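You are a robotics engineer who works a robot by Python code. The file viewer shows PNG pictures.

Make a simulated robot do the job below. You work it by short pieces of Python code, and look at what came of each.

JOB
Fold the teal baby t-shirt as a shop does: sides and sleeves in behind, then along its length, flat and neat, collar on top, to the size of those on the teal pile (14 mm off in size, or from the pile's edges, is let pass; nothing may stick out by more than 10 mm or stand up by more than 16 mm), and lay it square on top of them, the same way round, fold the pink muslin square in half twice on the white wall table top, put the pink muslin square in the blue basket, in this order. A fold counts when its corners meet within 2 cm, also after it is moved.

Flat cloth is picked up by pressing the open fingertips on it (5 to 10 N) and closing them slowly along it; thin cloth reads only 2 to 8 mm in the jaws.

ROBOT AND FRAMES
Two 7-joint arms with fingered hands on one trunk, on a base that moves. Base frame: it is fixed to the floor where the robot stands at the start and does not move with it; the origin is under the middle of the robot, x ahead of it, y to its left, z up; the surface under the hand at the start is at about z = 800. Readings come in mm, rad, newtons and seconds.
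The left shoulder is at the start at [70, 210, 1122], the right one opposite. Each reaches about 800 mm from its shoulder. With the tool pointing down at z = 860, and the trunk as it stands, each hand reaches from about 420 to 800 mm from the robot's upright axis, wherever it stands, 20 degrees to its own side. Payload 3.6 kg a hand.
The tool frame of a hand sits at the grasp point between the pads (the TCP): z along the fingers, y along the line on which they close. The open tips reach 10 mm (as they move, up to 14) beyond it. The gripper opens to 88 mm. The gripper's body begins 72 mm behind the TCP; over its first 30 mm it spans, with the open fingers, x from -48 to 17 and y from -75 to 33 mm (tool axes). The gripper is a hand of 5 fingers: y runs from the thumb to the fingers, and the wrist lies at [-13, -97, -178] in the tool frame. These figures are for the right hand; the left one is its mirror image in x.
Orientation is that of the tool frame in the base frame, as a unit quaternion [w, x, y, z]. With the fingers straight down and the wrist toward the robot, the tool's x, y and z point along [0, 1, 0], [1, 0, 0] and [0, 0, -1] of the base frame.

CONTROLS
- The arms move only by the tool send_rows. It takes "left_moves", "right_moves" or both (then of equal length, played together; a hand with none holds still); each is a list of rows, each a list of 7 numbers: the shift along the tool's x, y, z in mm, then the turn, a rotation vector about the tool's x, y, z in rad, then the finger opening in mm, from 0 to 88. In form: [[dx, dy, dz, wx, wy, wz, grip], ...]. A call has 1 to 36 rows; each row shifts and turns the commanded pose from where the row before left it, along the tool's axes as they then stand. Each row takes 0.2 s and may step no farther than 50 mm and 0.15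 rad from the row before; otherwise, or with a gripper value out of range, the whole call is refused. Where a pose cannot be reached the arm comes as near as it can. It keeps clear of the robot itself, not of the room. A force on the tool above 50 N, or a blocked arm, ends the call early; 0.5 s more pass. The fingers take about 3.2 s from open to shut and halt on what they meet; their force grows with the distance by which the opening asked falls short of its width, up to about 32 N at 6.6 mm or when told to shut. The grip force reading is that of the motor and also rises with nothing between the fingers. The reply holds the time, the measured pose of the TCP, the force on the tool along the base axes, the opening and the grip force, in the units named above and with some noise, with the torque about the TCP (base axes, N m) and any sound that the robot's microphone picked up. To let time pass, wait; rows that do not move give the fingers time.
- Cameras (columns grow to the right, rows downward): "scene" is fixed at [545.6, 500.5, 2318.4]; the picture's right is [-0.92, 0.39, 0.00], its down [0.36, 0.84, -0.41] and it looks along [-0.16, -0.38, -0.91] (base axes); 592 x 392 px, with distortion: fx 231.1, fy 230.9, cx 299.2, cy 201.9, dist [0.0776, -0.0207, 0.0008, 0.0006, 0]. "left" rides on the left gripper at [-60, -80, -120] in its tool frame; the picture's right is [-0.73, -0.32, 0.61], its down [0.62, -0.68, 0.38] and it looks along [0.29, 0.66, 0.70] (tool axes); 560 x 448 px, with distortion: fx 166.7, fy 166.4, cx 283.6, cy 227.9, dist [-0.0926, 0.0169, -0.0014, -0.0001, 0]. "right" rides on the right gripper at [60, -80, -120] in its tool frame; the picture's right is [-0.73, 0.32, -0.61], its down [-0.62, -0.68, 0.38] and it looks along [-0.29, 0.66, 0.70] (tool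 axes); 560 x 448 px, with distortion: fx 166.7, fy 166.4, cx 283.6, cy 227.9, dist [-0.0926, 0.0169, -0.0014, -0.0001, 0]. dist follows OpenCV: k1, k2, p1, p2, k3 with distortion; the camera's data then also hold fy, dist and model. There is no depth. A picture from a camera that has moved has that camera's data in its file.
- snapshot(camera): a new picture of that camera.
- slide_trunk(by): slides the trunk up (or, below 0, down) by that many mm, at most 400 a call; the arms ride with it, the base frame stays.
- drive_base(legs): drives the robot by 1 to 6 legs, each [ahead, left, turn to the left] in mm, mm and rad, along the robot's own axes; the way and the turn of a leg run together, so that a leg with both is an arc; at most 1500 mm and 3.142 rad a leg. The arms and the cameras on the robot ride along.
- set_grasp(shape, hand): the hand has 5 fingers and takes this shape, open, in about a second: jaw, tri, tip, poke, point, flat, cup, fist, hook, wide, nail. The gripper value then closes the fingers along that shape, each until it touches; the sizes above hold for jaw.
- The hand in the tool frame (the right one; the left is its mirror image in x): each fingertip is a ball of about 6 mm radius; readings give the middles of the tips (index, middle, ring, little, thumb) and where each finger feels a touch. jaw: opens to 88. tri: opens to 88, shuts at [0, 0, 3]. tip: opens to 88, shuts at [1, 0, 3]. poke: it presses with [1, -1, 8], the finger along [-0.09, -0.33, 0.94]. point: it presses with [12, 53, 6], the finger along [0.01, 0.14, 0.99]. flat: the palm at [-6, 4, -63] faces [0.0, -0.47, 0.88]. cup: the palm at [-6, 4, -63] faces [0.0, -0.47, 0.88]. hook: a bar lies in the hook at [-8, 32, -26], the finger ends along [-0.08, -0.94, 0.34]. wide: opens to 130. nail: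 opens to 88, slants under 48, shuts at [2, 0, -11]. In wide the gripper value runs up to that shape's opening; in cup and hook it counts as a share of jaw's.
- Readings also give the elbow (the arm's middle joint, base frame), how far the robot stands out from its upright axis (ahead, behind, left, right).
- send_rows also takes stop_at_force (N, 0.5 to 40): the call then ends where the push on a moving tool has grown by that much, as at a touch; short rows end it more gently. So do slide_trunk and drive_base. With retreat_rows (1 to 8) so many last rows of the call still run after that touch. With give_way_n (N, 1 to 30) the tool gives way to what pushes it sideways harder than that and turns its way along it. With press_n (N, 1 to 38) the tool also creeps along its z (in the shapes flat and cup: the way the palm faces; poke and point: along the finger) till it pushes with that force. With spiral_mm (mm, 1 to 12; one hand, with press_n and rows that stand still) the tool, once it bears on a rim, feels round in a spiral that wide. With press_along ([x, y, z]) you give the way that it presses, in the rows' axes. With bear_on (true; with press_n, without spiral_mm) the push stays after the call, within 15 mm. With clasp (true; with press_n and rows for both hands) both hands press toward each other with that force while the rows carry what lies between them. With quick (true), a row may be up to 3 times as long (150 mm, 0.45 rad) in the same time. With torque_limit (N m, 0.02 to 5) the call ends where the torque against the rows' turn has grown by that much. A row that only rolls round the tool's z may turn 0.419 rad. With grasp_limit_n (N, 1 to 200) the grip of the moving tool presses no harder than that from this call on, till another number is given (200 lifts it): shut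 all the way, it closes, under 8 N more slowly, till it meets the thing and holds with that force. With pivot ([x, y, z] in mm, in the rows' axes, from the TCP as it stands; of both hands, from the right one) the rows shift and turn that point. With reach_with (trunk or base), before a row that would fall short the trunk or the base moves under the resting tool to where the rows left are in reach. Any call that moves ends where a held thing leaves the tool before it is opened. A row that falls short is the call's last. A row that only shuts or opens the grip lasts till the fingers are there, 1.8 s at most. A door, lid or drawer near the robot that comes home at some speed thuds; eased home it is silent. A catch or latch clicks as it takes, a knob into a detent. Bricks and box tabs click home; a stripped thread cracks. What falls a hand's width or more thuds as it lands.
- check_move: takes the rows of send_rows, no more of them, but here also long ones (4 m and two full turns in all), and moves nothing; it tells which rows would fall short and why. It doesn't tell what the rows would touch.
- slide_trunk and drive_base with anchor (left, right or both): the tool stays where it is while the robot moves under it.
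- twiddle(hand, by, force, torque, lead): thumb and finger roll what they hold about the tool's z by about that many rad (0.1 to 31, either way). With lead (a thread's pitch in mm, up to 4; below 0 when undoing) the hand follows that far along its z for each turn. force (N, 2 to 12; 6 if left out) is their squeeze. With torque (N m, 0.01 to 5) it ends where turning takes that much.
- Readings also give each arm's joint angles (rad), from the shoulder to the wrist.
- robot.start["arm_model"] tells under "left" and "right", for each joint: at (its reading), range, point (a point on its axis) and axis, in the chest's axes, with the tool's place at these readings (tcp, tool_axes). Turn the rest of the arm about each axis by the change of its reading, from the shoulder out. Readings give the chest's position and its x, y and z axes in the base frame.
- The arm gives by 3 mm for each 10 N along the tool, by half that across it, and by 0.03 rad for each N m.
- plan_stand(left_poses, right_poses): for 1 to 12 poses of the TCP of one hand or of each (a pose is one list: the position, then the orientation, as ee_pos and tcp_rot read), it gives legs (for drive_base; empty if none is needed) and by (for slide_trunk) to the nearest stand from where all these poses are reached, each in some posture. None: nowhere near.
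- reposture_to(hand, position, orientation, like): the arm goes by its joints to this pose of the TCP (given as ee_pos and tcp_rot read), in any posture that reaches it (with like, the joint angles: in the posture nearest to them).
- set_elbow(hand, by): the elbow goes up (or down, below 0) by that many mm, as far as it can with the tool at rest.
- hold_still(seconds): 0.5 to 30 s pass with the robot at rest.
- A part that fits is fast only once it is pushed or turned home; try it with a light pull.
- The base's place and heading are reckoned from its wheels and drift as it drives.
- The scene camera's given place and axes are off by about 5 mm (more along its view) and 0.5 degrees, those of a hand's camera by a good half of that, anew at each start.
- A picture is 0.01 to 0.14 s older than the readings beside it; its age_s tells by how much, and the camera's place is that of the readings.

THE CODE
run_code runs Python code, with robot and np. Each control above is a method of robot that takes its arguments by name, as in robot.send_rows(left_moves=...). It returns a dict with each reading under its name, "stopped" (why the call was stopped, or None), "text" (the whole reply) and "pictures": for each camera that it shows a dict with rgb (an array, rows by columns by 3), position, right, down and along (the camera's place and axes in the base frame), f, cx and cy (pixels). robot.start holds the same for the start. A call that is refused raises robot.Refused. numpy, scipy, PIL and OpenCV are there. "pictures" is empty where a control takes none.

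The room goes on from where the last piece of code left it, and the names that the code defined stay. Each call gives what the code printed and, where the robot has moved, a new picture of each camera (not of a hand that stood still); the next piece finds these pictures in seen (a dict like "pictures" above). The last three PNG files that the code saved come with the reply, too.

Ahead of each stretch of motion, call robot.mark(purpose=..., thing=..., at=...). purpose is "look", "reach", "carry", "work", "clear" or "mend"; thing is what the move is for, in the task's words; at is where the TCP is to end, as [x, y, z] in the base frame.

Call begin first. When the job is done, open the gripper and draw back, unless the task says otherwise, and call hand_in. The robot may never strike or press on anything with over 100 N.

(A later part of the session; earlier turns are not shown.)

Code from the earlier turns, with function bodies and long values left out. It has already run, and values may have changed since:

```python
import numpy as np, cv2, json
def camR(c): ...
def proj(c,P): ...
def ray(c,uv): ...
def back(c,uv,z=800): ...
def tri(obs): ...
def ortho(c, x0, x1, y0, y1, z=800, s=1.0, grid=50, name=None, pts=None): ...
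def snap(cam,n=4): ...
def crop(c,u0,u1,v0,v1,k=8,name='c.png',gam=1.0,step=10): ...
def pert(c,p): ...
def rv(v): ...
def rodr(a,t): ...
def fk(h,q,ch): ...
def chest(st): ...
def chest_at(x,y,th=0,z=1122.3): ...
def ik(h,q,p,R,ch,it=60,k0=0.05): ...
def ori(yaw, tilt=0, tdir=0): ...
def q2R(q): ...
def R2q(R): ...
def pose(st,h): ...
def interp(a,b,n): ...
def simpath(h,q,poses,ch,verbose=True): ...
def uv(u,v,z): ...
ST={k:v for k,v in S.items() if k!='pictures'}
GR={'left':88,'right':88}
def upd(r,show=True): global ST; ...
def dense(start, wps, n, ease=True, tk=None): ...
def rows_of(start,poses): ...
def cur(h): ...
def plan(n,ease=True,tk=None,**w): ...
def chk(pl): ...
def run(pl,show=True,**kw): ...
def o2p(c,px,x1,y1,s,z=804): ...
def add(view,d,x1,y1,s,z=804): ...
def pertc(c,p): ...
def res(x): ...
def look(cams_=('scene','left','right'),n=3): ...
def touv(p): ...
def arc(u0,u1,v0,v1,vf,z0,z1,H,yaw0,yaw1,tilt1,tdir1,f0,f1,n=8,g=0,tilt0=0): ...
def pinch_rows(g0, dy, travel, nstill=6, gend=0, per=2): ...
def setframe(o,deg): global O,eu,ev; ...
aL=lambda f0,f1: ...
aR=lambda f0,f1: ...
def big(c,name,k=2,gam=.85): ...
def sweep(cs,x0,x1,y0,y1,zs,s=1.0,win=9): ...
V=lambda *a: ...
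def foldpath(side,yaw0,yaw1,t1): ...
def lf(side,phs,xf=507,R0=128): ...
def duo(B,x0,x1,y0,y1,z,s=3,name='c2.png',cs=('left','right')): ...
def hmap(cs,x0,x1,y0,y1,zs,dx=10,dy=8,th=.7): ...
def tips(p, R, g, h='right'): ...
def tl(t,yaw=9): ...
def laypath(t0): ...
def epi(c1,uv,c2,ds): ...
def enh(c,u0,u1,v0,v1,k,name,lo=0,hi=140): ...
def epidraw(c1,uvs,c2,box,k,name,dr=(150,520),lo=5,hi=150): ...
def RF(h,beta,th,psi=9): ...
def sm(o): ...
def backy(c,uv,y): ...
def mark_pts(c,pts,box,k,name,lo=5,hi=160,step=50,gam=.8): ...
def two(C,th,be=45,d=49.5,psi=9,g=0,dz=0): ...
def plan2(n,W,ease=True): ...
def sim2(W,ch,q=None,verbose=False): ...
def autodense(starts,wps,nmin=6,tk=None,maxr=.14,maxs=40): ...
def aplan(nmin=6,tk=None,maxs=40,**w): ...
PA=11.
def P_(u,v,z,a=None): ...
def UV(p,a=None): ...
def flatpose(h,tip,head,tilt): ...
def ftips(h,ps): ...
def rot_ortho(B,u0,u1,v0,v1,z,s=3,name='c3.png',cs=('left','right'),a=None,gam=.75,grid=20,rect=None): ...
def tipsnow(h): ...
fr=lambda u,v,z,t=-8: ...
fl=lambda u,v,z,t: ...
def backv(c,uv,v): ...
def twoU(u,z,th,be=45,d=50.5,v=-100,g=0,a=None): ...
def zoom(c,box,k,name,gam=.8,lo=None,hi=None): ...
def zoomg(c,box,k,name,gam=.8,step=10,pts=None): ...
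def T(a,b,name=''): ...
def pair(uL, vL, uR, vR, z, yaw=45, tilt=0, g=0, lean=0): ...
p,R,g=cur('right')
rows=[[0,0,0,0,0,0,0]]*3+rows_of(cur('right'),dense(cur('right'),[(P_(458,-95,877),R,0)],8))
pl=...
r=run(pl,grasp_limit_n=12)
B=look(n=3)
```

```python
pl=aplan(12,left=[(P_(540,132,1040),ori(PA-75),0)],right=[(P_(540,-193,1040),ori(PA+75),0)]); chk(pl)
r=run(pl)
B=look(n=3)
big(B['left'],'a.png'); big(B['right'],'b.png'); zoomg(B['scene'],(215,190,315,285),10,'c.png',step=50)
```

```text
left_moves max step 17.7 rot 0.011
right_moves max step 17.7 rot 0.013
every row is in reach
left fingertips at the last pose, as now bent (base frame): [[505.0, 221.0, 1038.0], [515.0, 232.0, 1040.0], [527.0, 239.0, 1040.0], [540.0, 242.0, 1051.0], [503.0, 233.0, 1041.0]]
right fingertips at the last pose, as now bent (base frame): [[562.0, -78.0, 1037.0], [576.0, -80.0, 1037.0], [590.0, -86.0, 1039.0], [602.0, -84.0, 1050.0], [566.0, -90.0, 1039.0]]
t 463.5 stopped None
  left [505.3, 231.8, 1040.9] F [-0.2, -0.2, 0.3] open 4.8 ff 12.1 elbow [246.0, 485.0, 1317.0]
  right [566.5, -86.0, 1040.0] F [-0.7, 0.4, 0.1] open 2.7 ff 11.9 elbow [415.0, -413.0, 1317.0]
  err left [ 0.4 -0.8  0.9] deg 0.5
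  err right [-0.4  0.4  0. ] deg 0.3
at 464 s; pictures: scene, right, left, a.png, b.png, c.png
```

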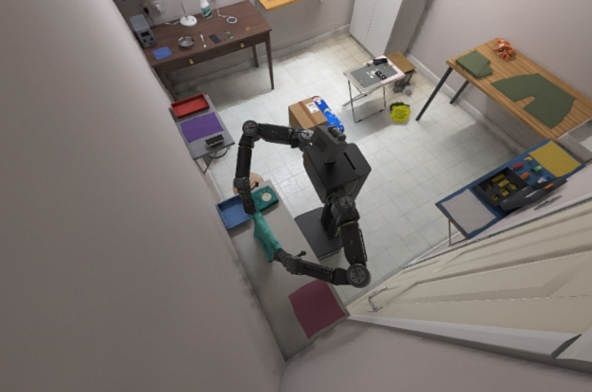

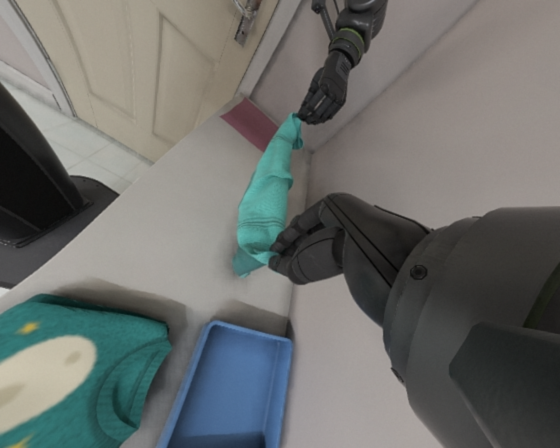

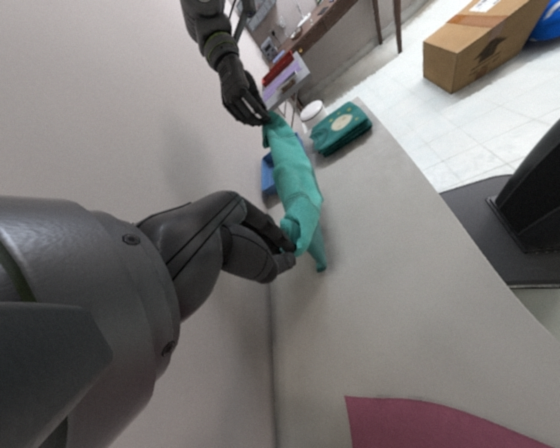

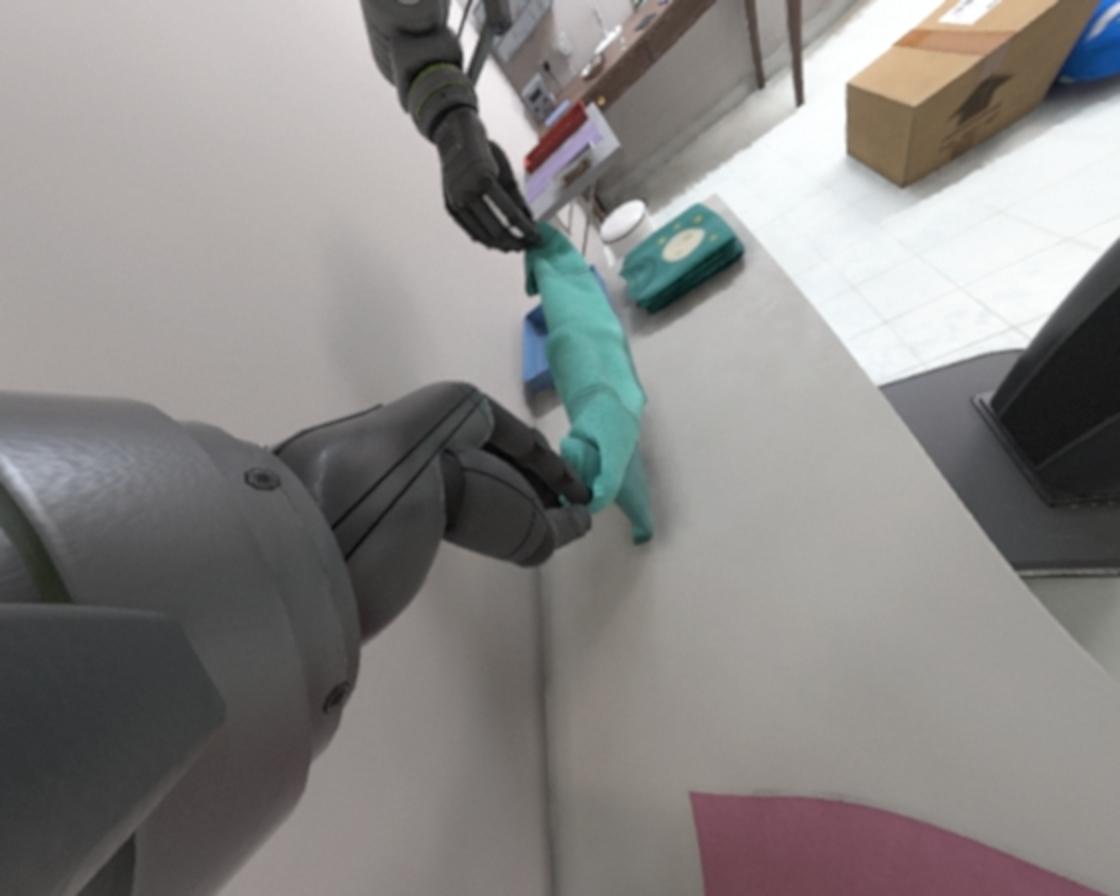

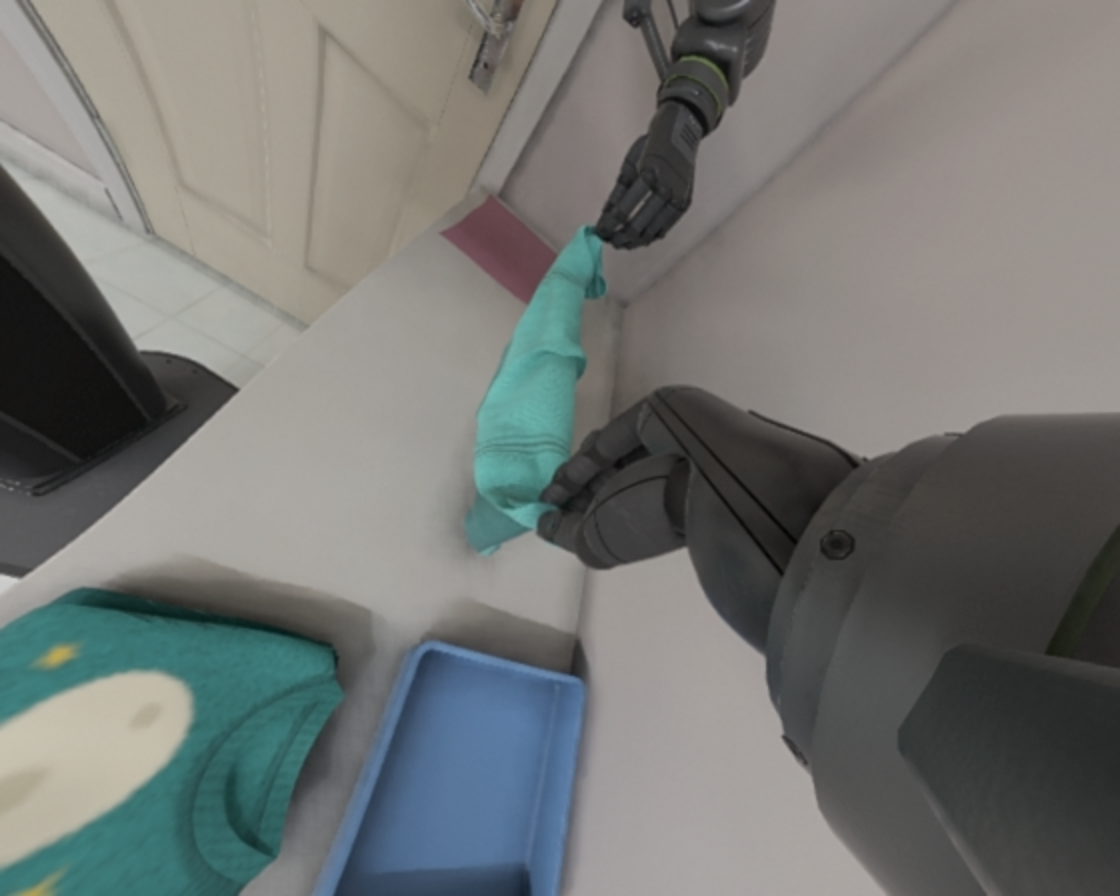

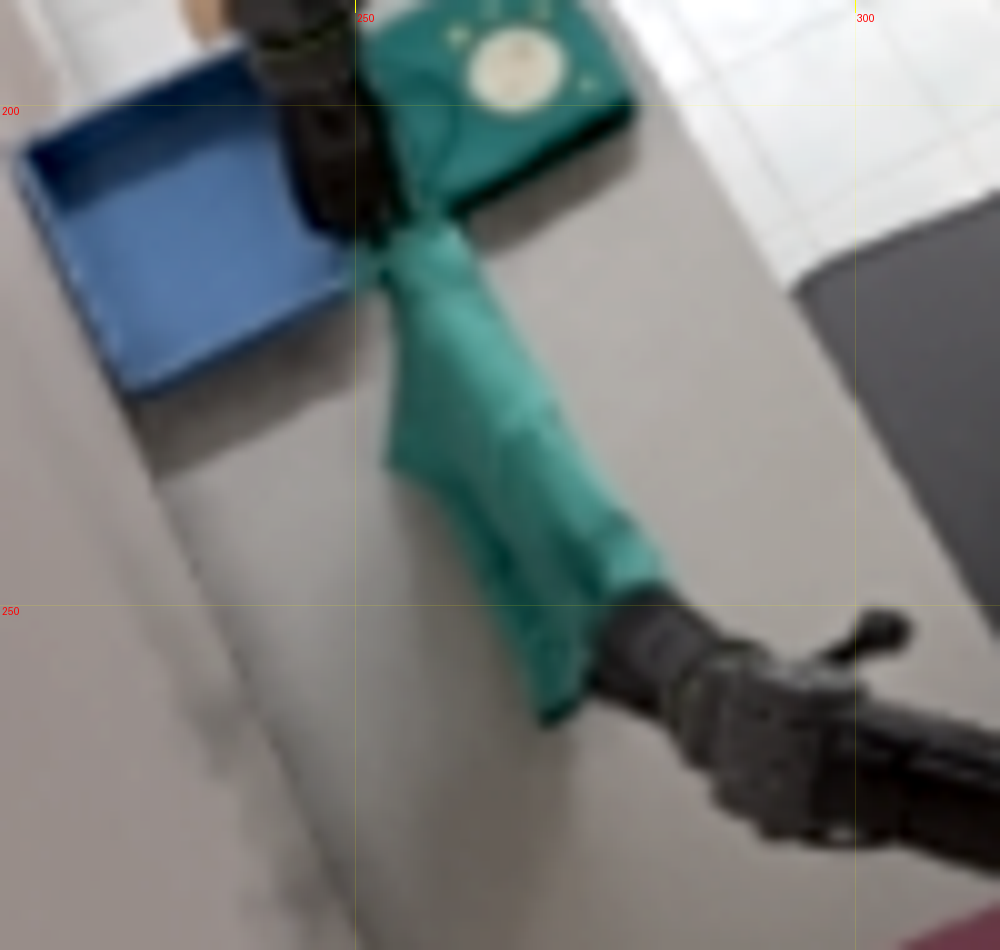

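```python
for a,cn,b in (((320.5,270.5),'left',(269.3,262)),((243.5,276.5),'right',(253.5,236))):
    p,e=tri([(B[cn],np.array(a)),(B['scene'],np.array(b))]); print(np.round(UV(p)),e)
L,R_=B['left'],B['right']
zoomg(L,(255,100,345,285),6,'a.png'); zoomg(R_,(220,100,320,290),6,'b.png')
def cuffs(u,z,vc=-30,d=168,yaw=75,tilt=0): return pair(u,vc+d,u,vc-d,z,yaw,tilt)
W=[cuffs(590,1100),cuffs(650,1100,yaw=70,tilt=10),cuffs(620,1060,yaw=70,tilt=10),cuffs(480,935,yaw=70),cuffs(380,845,yaw=70),cuffs(340,820,yaw=70)]
o=sim2(W,chest(ST),verbose=True)
```

```text
[614.  67. 793.] [array([-0. , -0.4]), array([0. , 0.1])]
[ 615. -143.  789.] [array([-0., -0.]), array([-0., -0.])]
left [ 553.  248. 1100.] err 0.0 q [1.61, 1.33, -1.75, 1.93, 1.92, -0.89, -0.69] marg 0.53 elbow [ 267.  479. 1321.]
left [ 612.  259. 1100.] err 0.0 q [1.49, 1.27, -1.64, 1.83, 1.78, -0.75, -0.65] marg 0.66 elbow [ 283.  473. 1312.]
left [ 582.  254. 1060.] err 0.0 q [1.34, 1.32, -1.6, 1.93, 1.66, -0.66, -0.6] marg 0.58 elbow [ 266.  478. 1298.]
left [445. 227. 935.] err 0.0 q [0.92, 1.4, -1.64, 2.12, 1.3, -0.41, -0.37] marg 0.39 elbow [ 228.  485. 1272.]
left [347. 208. 845.] err 0.0 q [0.33, 1.33, -1.44, 2.1, 0.37, -0.24, 0.3] marg 0.42 elbow [ 202.  479. 1227.]
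left [307. 200. 820.] err 0.0 q [0.04, 1.28, -1.26, 2.07, 0.06, -0.24, 0.49] marg 0.44 elbow [ 178.  473. 1207.]
right [ 617.  -82. 1100.] err 0.0 q [1.55, 0.65, -1.68, 1.59, 1.96, -0.92, -0.72] marg 0.49 elbow [ 429. -396. 1314.]
right [ 676.  -70. 1100.] err 0.0 q [1.47, 0.6, -1.58, 1.47, 1.79, -0.83, -0.71] marg 0.59 elbow [ 437. -380. 1295.]
right [ 646.  -76. 1060.] err 0.0 q [1.37, 0.66, -1.56, 1.6, 1.66, -0.77, -0.64] marg 0.64 elbow [ 422. -398. 1269.]
right [ 509. -103.  935.] err 0.0 q [1.05, 0.83, -1.6, 1.88, 1.36, -0.68, -0.44] marg 0.63 elbow [ 365. -439. 1206.]
right [ 411. -122.  845.] err 0.0 q [0.7, 0.91, -1.6, 1.95, 0.97, -0.53, -0.33] marg 0.56 elbow [ 304. -456. 1159.]
right [ 372. -129.  820.] err 0.0 q [0.56, 0.93, -1.58, 1.96, 0.82, -0.48, -0.29] marg 0.55 elbow [ 277. -462. 1147.]
at 464 s; pictures: a.png, b.png
```

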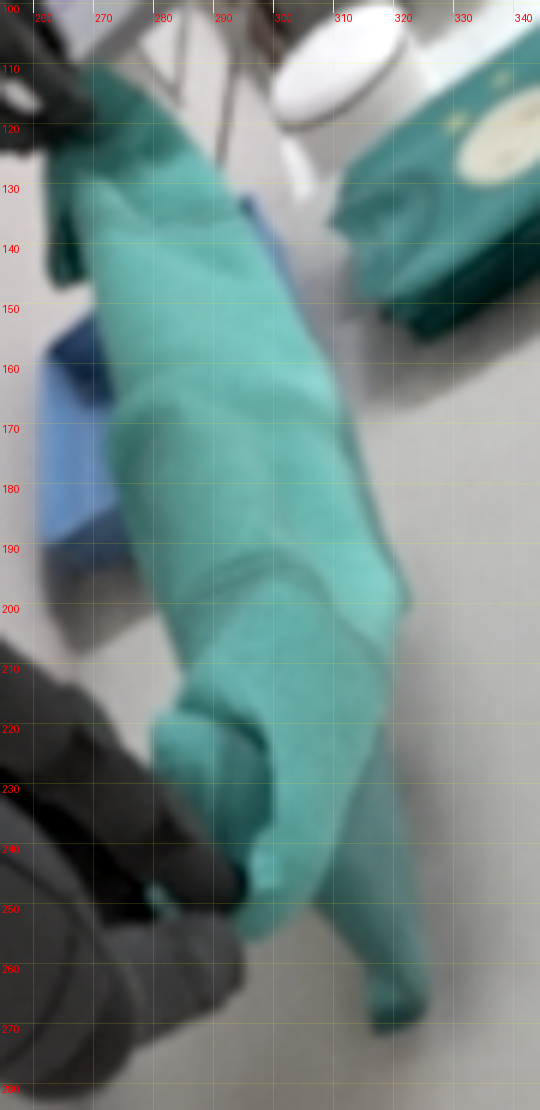

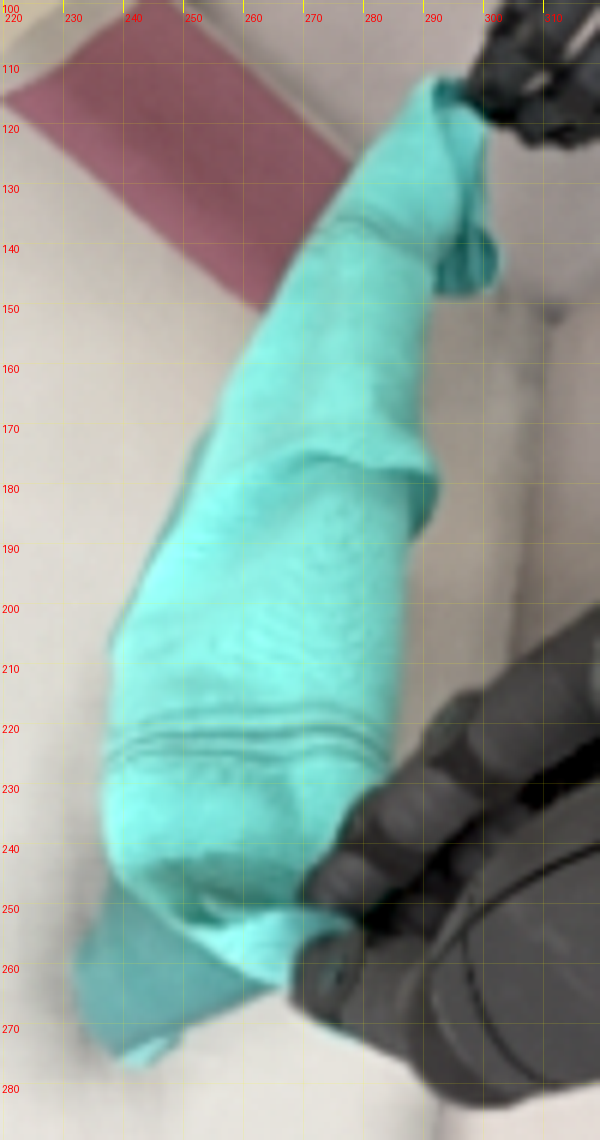

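```python
a=cuffs(590,1110,-25,166); b=cuffs(660,1125,-20,168,yaw=70,tilt=10)
pl=aplan(12,left=[a['left'],b['left']],right=[a['right'],b['right']]); chk(pl)
robot.mark(purpose='mend',thing='teal baby t-shirt',at=[float(x) for x in b['right'][0]])
r=run(pl)
B=look(n=3)
big(B['left'],'a.png'); big(B['right'],'b.png'); zoomg(B['scene'],(200,190,300,285),10,'c.png',step=50)
```

```text
left_moves max step 22.4 rot 0.052
right_moves max step 22.5 rot 0.052
every row is in reach
left fingertips at the last pose, as now bent (base frame): [[621.0, 261.0, 1122.0], [629.0, 272.0, 1126.0], [641.0, 280.0, 1128.0], [651.0, 284.0, 1141.0], [618.0, 272.0, 1125.0]]
right fingertips at the last pose, as now bent (base frame): [[681.0, -50.0, 1122.0], [694.0, -53.0, 1124.0], [707.0, -60.0, 1128.0], [717.0, -60.0, 1141.0], [683.0, -63.0, 1124.0]]
t 467.1 stopped None
  left [619.3, 270.8, 1125.0] F [-0.1, -1.0, 1.1] open 4.8 ff 12.2 elbow [282.0, 473.0, 1337.0]
  right [684.0, -58.7, 1125.7] F [-0.5, 0.9, -0.2] open 2.7 ff 12.6 elbow [442.0, -367.0, 1345.0]
  err left [-0.3 -0.4  0. ] deg 0.1
  err right [ 0.3 -0.1  0.7] deg 0.3
at 467 s; pictures: scene, right, left, a.png, b.png, c.png
```

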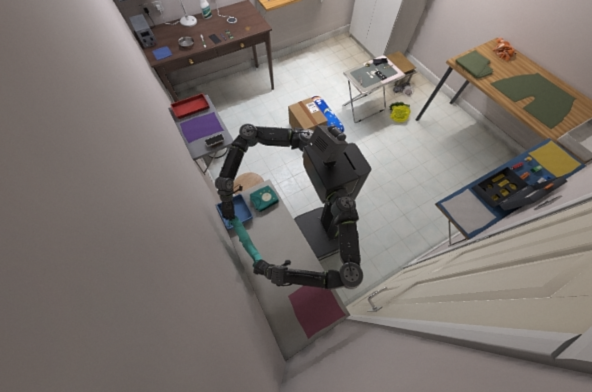

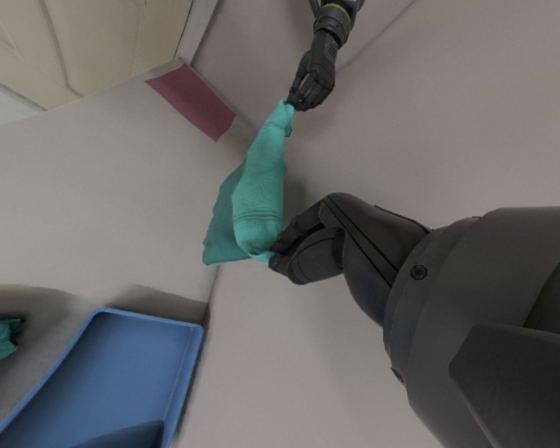

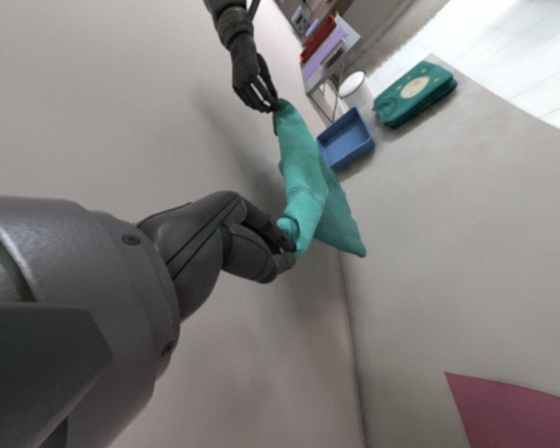

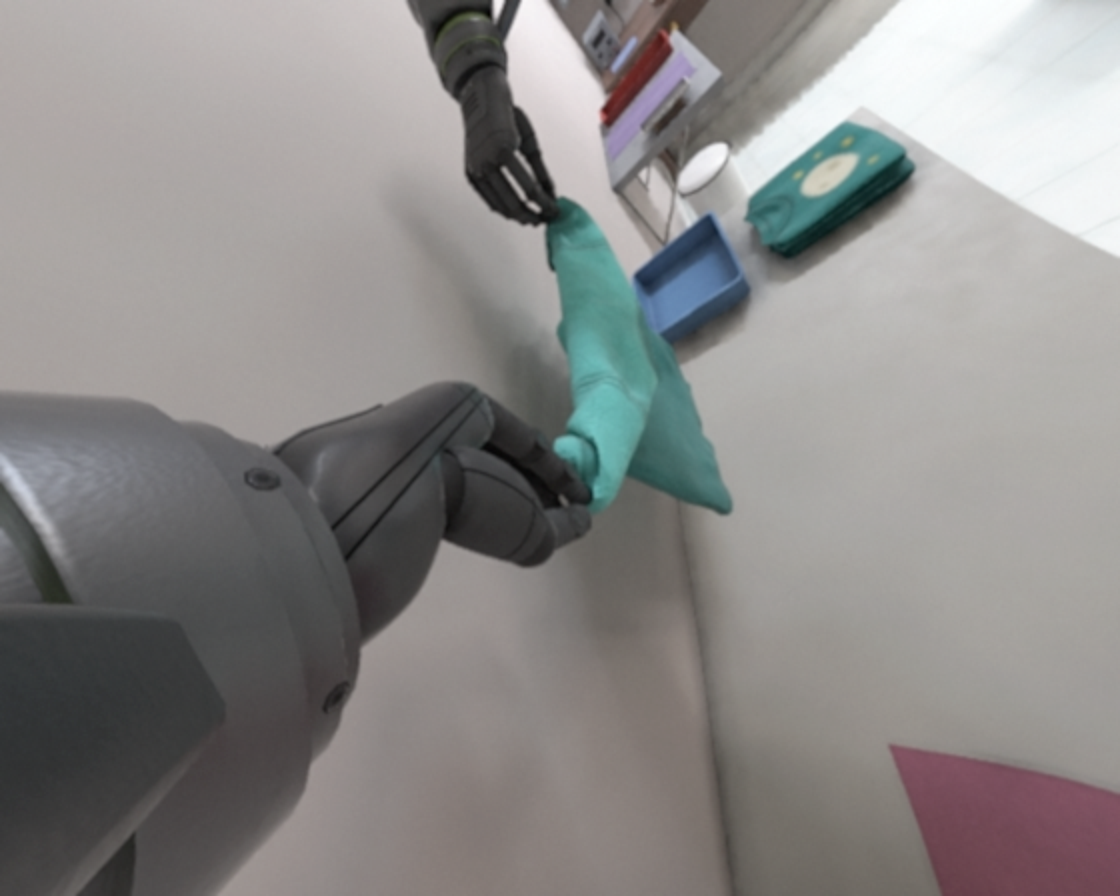

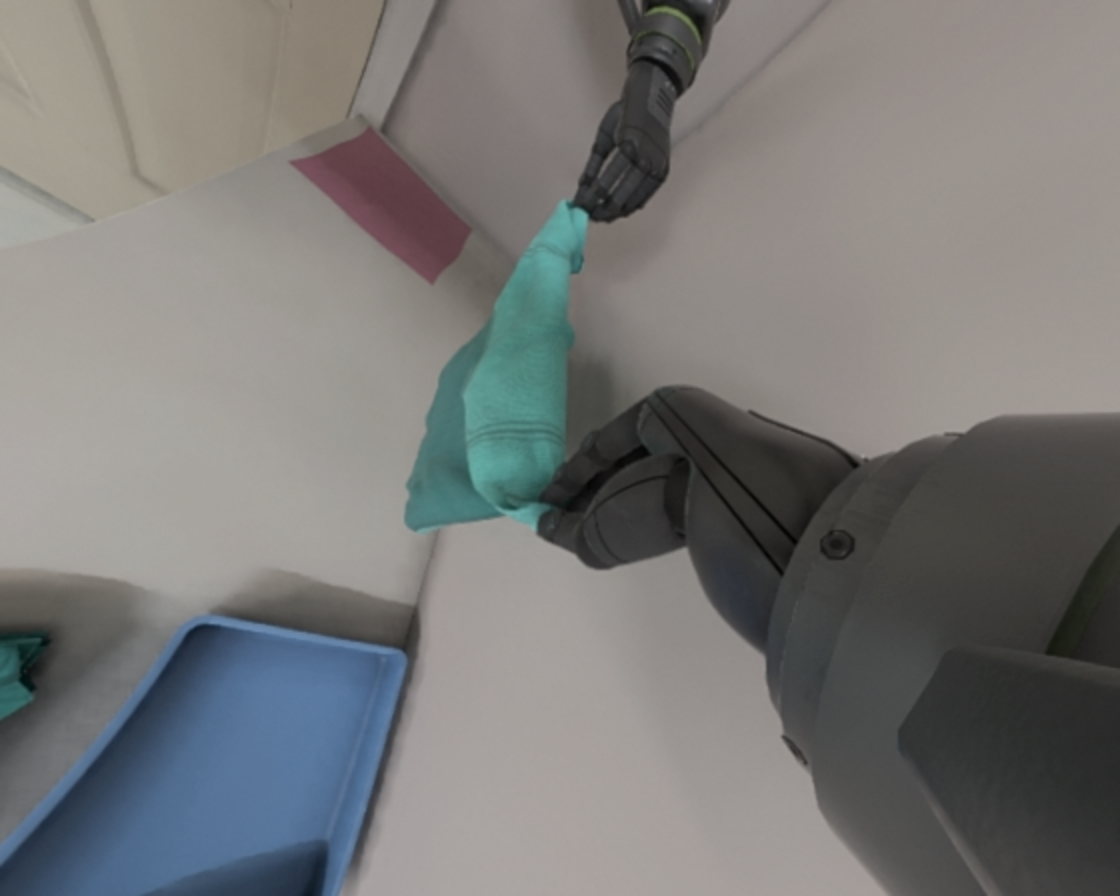

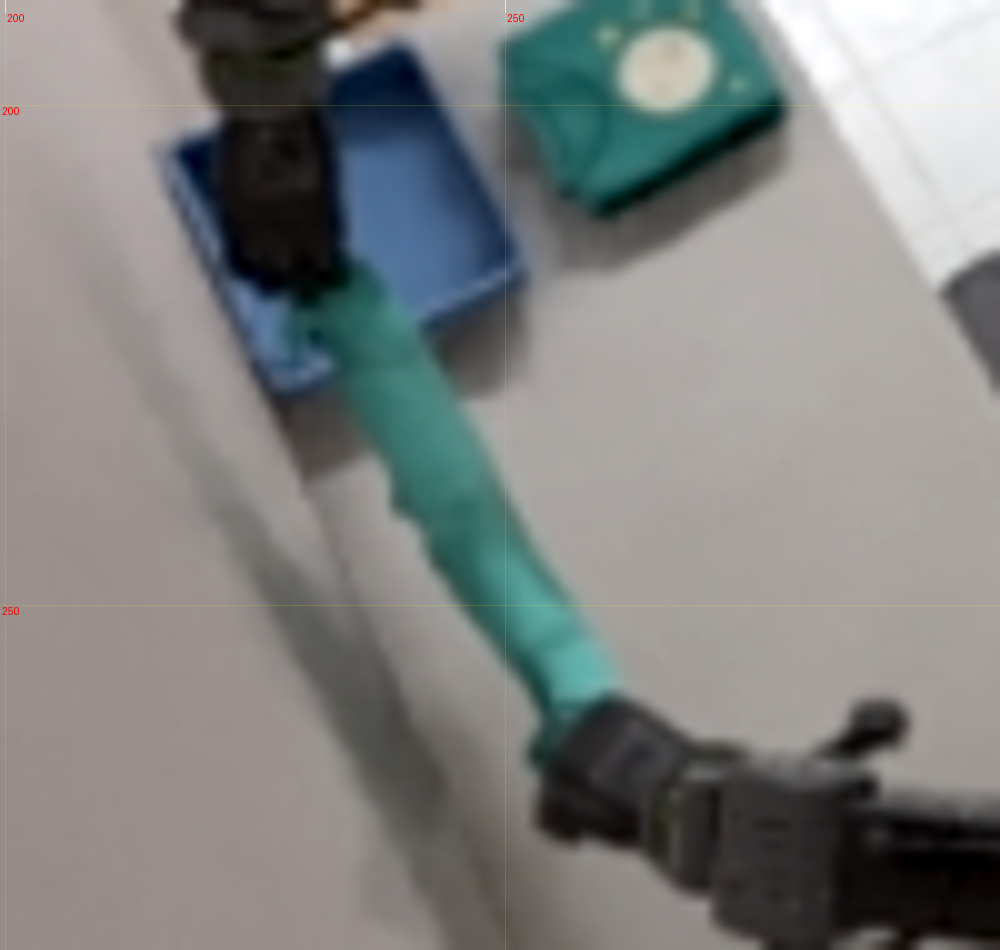

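```python
Ws=[cuffs(645,1072,-18,168,70,10),cuffs(490,975,-15,168,70,5),cuffs(380,918,-15,167,70,0),cuffs(335,900,-15,167,70,0)]
pl=aplan(24,left=[w['left'] for w in Ws],right=[w['right'] for w in Ws]); chk(pl)
robot.mark(purpose='mend',thing='teal baby t-shirt',at=[float(x) for x in Ws[-1]['right'][0]])
```

```text
left_moves max step 32.2 rot 0.019
right_moves max step 32.3 rot 0.019
every row is in reach
left fingertips at the last pose, as now bent (base frame): [[301.0, 203.0, 897.0], [310.0, 214.0, 899.0], [322.0, 222.0, 899.0], [334.0, 227.0, 910.0], [298.0, 214.0, 900.0]]
right fingertips at the last pose, as now bent (base frame): [[359.0, -107.0, 897.0], [373.0, -110.0, 897.0], [386.0, -117.0, 899.0], [399.0, -116.0, 910.0], [363.0, -120.0, 899.0]]
at 467 s; pictures: scene
```

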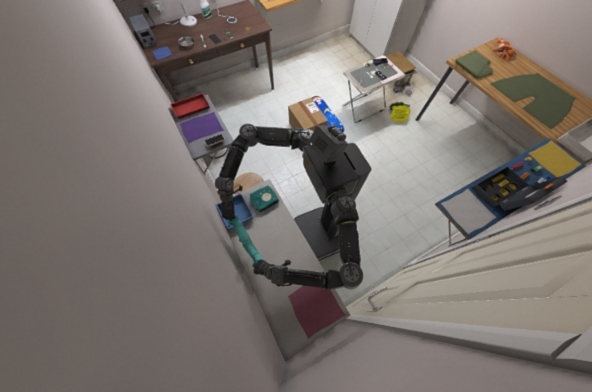

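```python
r=run(pl)
B=look(n=3)
big(B['left'],'a.png'); big(B['right'],'b.png'); zoomg(B['scene'],(225,195,325,290),10,'c.png',step=50)
```

```text
t 473.5 stopped None
  left [300.3, 213.2, 900.2] F [0.8, -0.2, 1.1] open 4.8 ff 11.4 elbow [187.0, 494.0, 1288.0]
  right [362.7, -115.7, 900.5] F [0.1, 0.7, 0.0] open 2.7 ff 12.3 elbow [334.0, -469.0, 1220.0]
  err left [0.5 0.1 0.2] deg 0.2
  err right [-0.9 -1.   0.5] deg 0.3
at 474 s; pictures: scene, right, left, a.png, b.png, c.png
```

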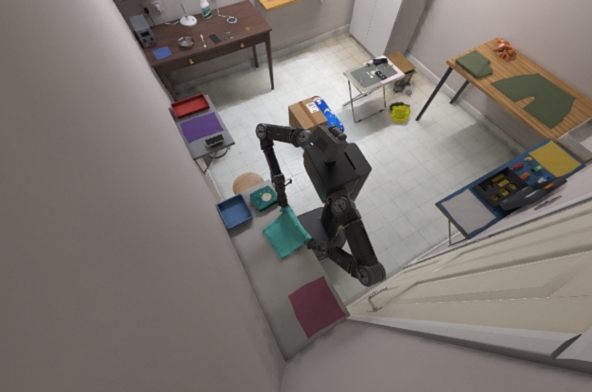

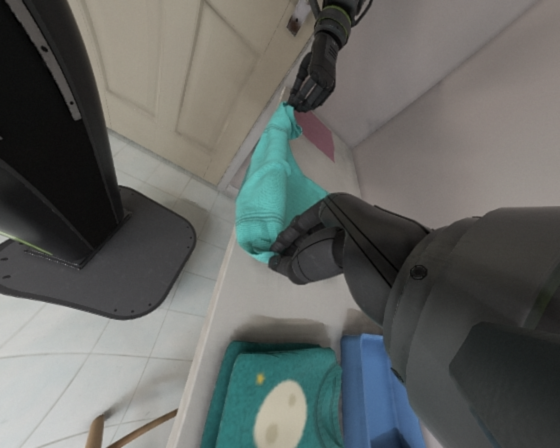

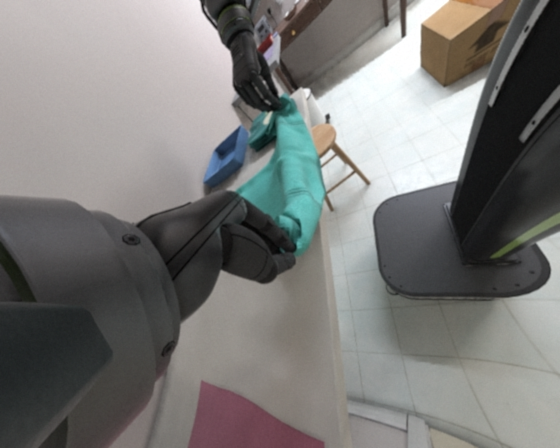

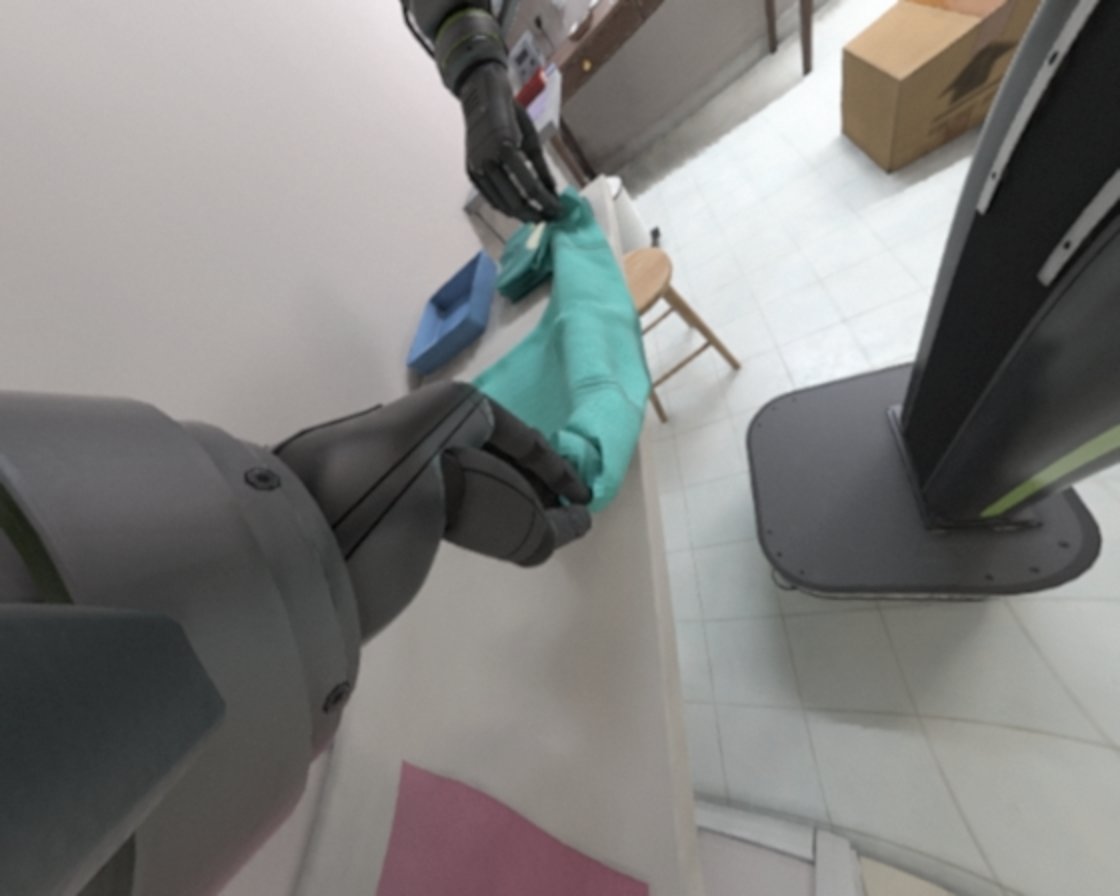

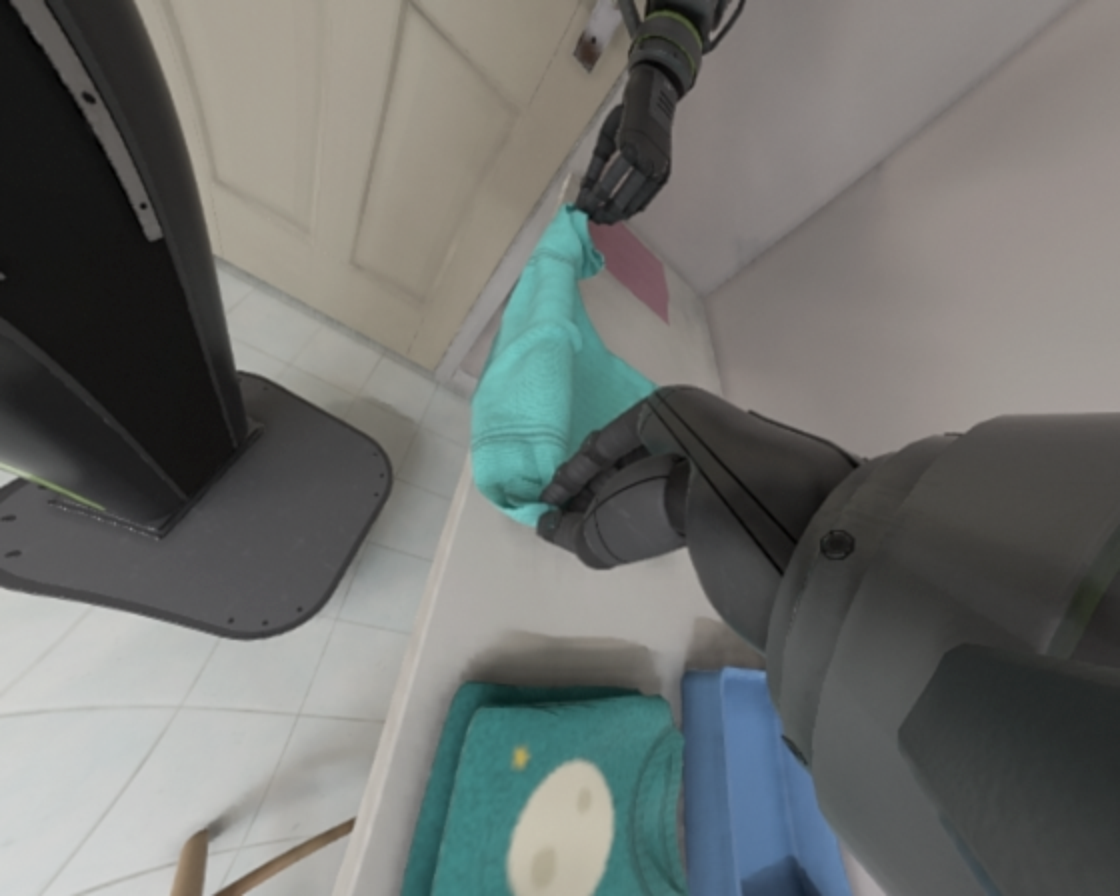

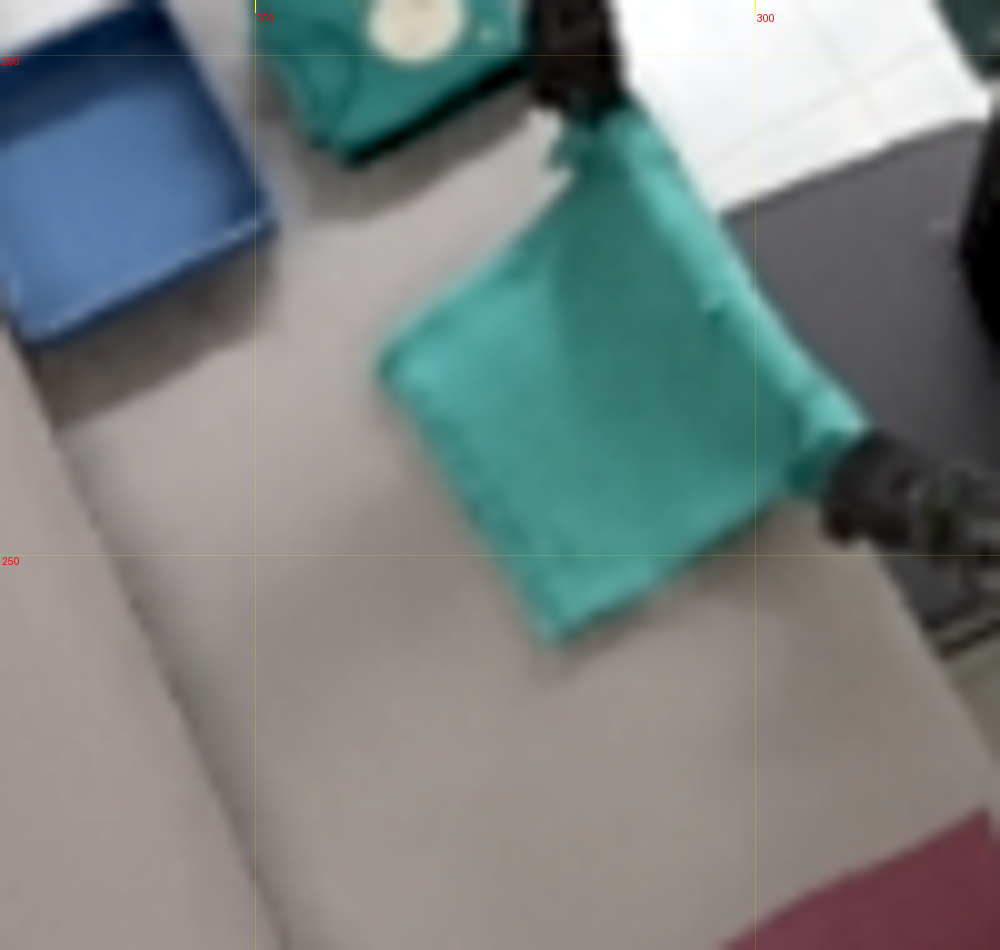

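```python
Ws=[cuffs(305,888,-15,167,70,0),cuffs(298,850,-15,167,70,0),cuffs(315,830,-15,167,70,0),cuffs(365,824,-15,166,72,0)]
pl=aplan(16,left=[w['left'] for w in Ws],right=[w['right'] for w in Ws]); chk(pl)
robot.mark(purpose='mend',thing='teal baby t-shirt',at=[float(x) for x in Ws[-1]['right'][0]])
r=run(pl)
B=look(n=3)
big(B['left'],'a.png'); big(B['right'],'b.png'); zoomg(B['scene'],(225,195,325,290),10,'c.png',step=50)
```

```text
left_moves max step 18.4 rot 0.009
right_moves max step 18.3 rot 0.009
every row is in reach
left fingertips at the last pose, as now bent (base frame): [[330.0, 208.0, 821.0], [340.0, 219.0, 823.0], [351.0, 226.0, 823.0], [364.0, 231.0, 834.0], [329.0, 220.0, 824.0]]
right fingertips at the last pose, as now bent (base frame): [[389.0, -99.0, 821.0], [403.0, -102.0, 821.0], [416.0, -108.0, 823.0], [429.0, -107.0, 834.0], [393.0, -112.0, 823.0]]
t 477.6 stopped None
  left [329.3, 217.5, 823.6] F [-0.1, -0.8, 0.6] open 4.8 ff 11.7 elbow [239.0, 474.0, 1237.0]
  right [392.7, -107.9, 824.3] F [-0.1, 0.5, 0.2] open 2.7 ff 11.9 elbow [365.0, -427.0, 1193.0]
  err left [-0.2 -0.4 -0.4] deg 0.1
  err right [-0.1  0.1  0.3] deg 0.3
at 478 s; pictures: scene, right, left, a.png, b.png, c.png
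```

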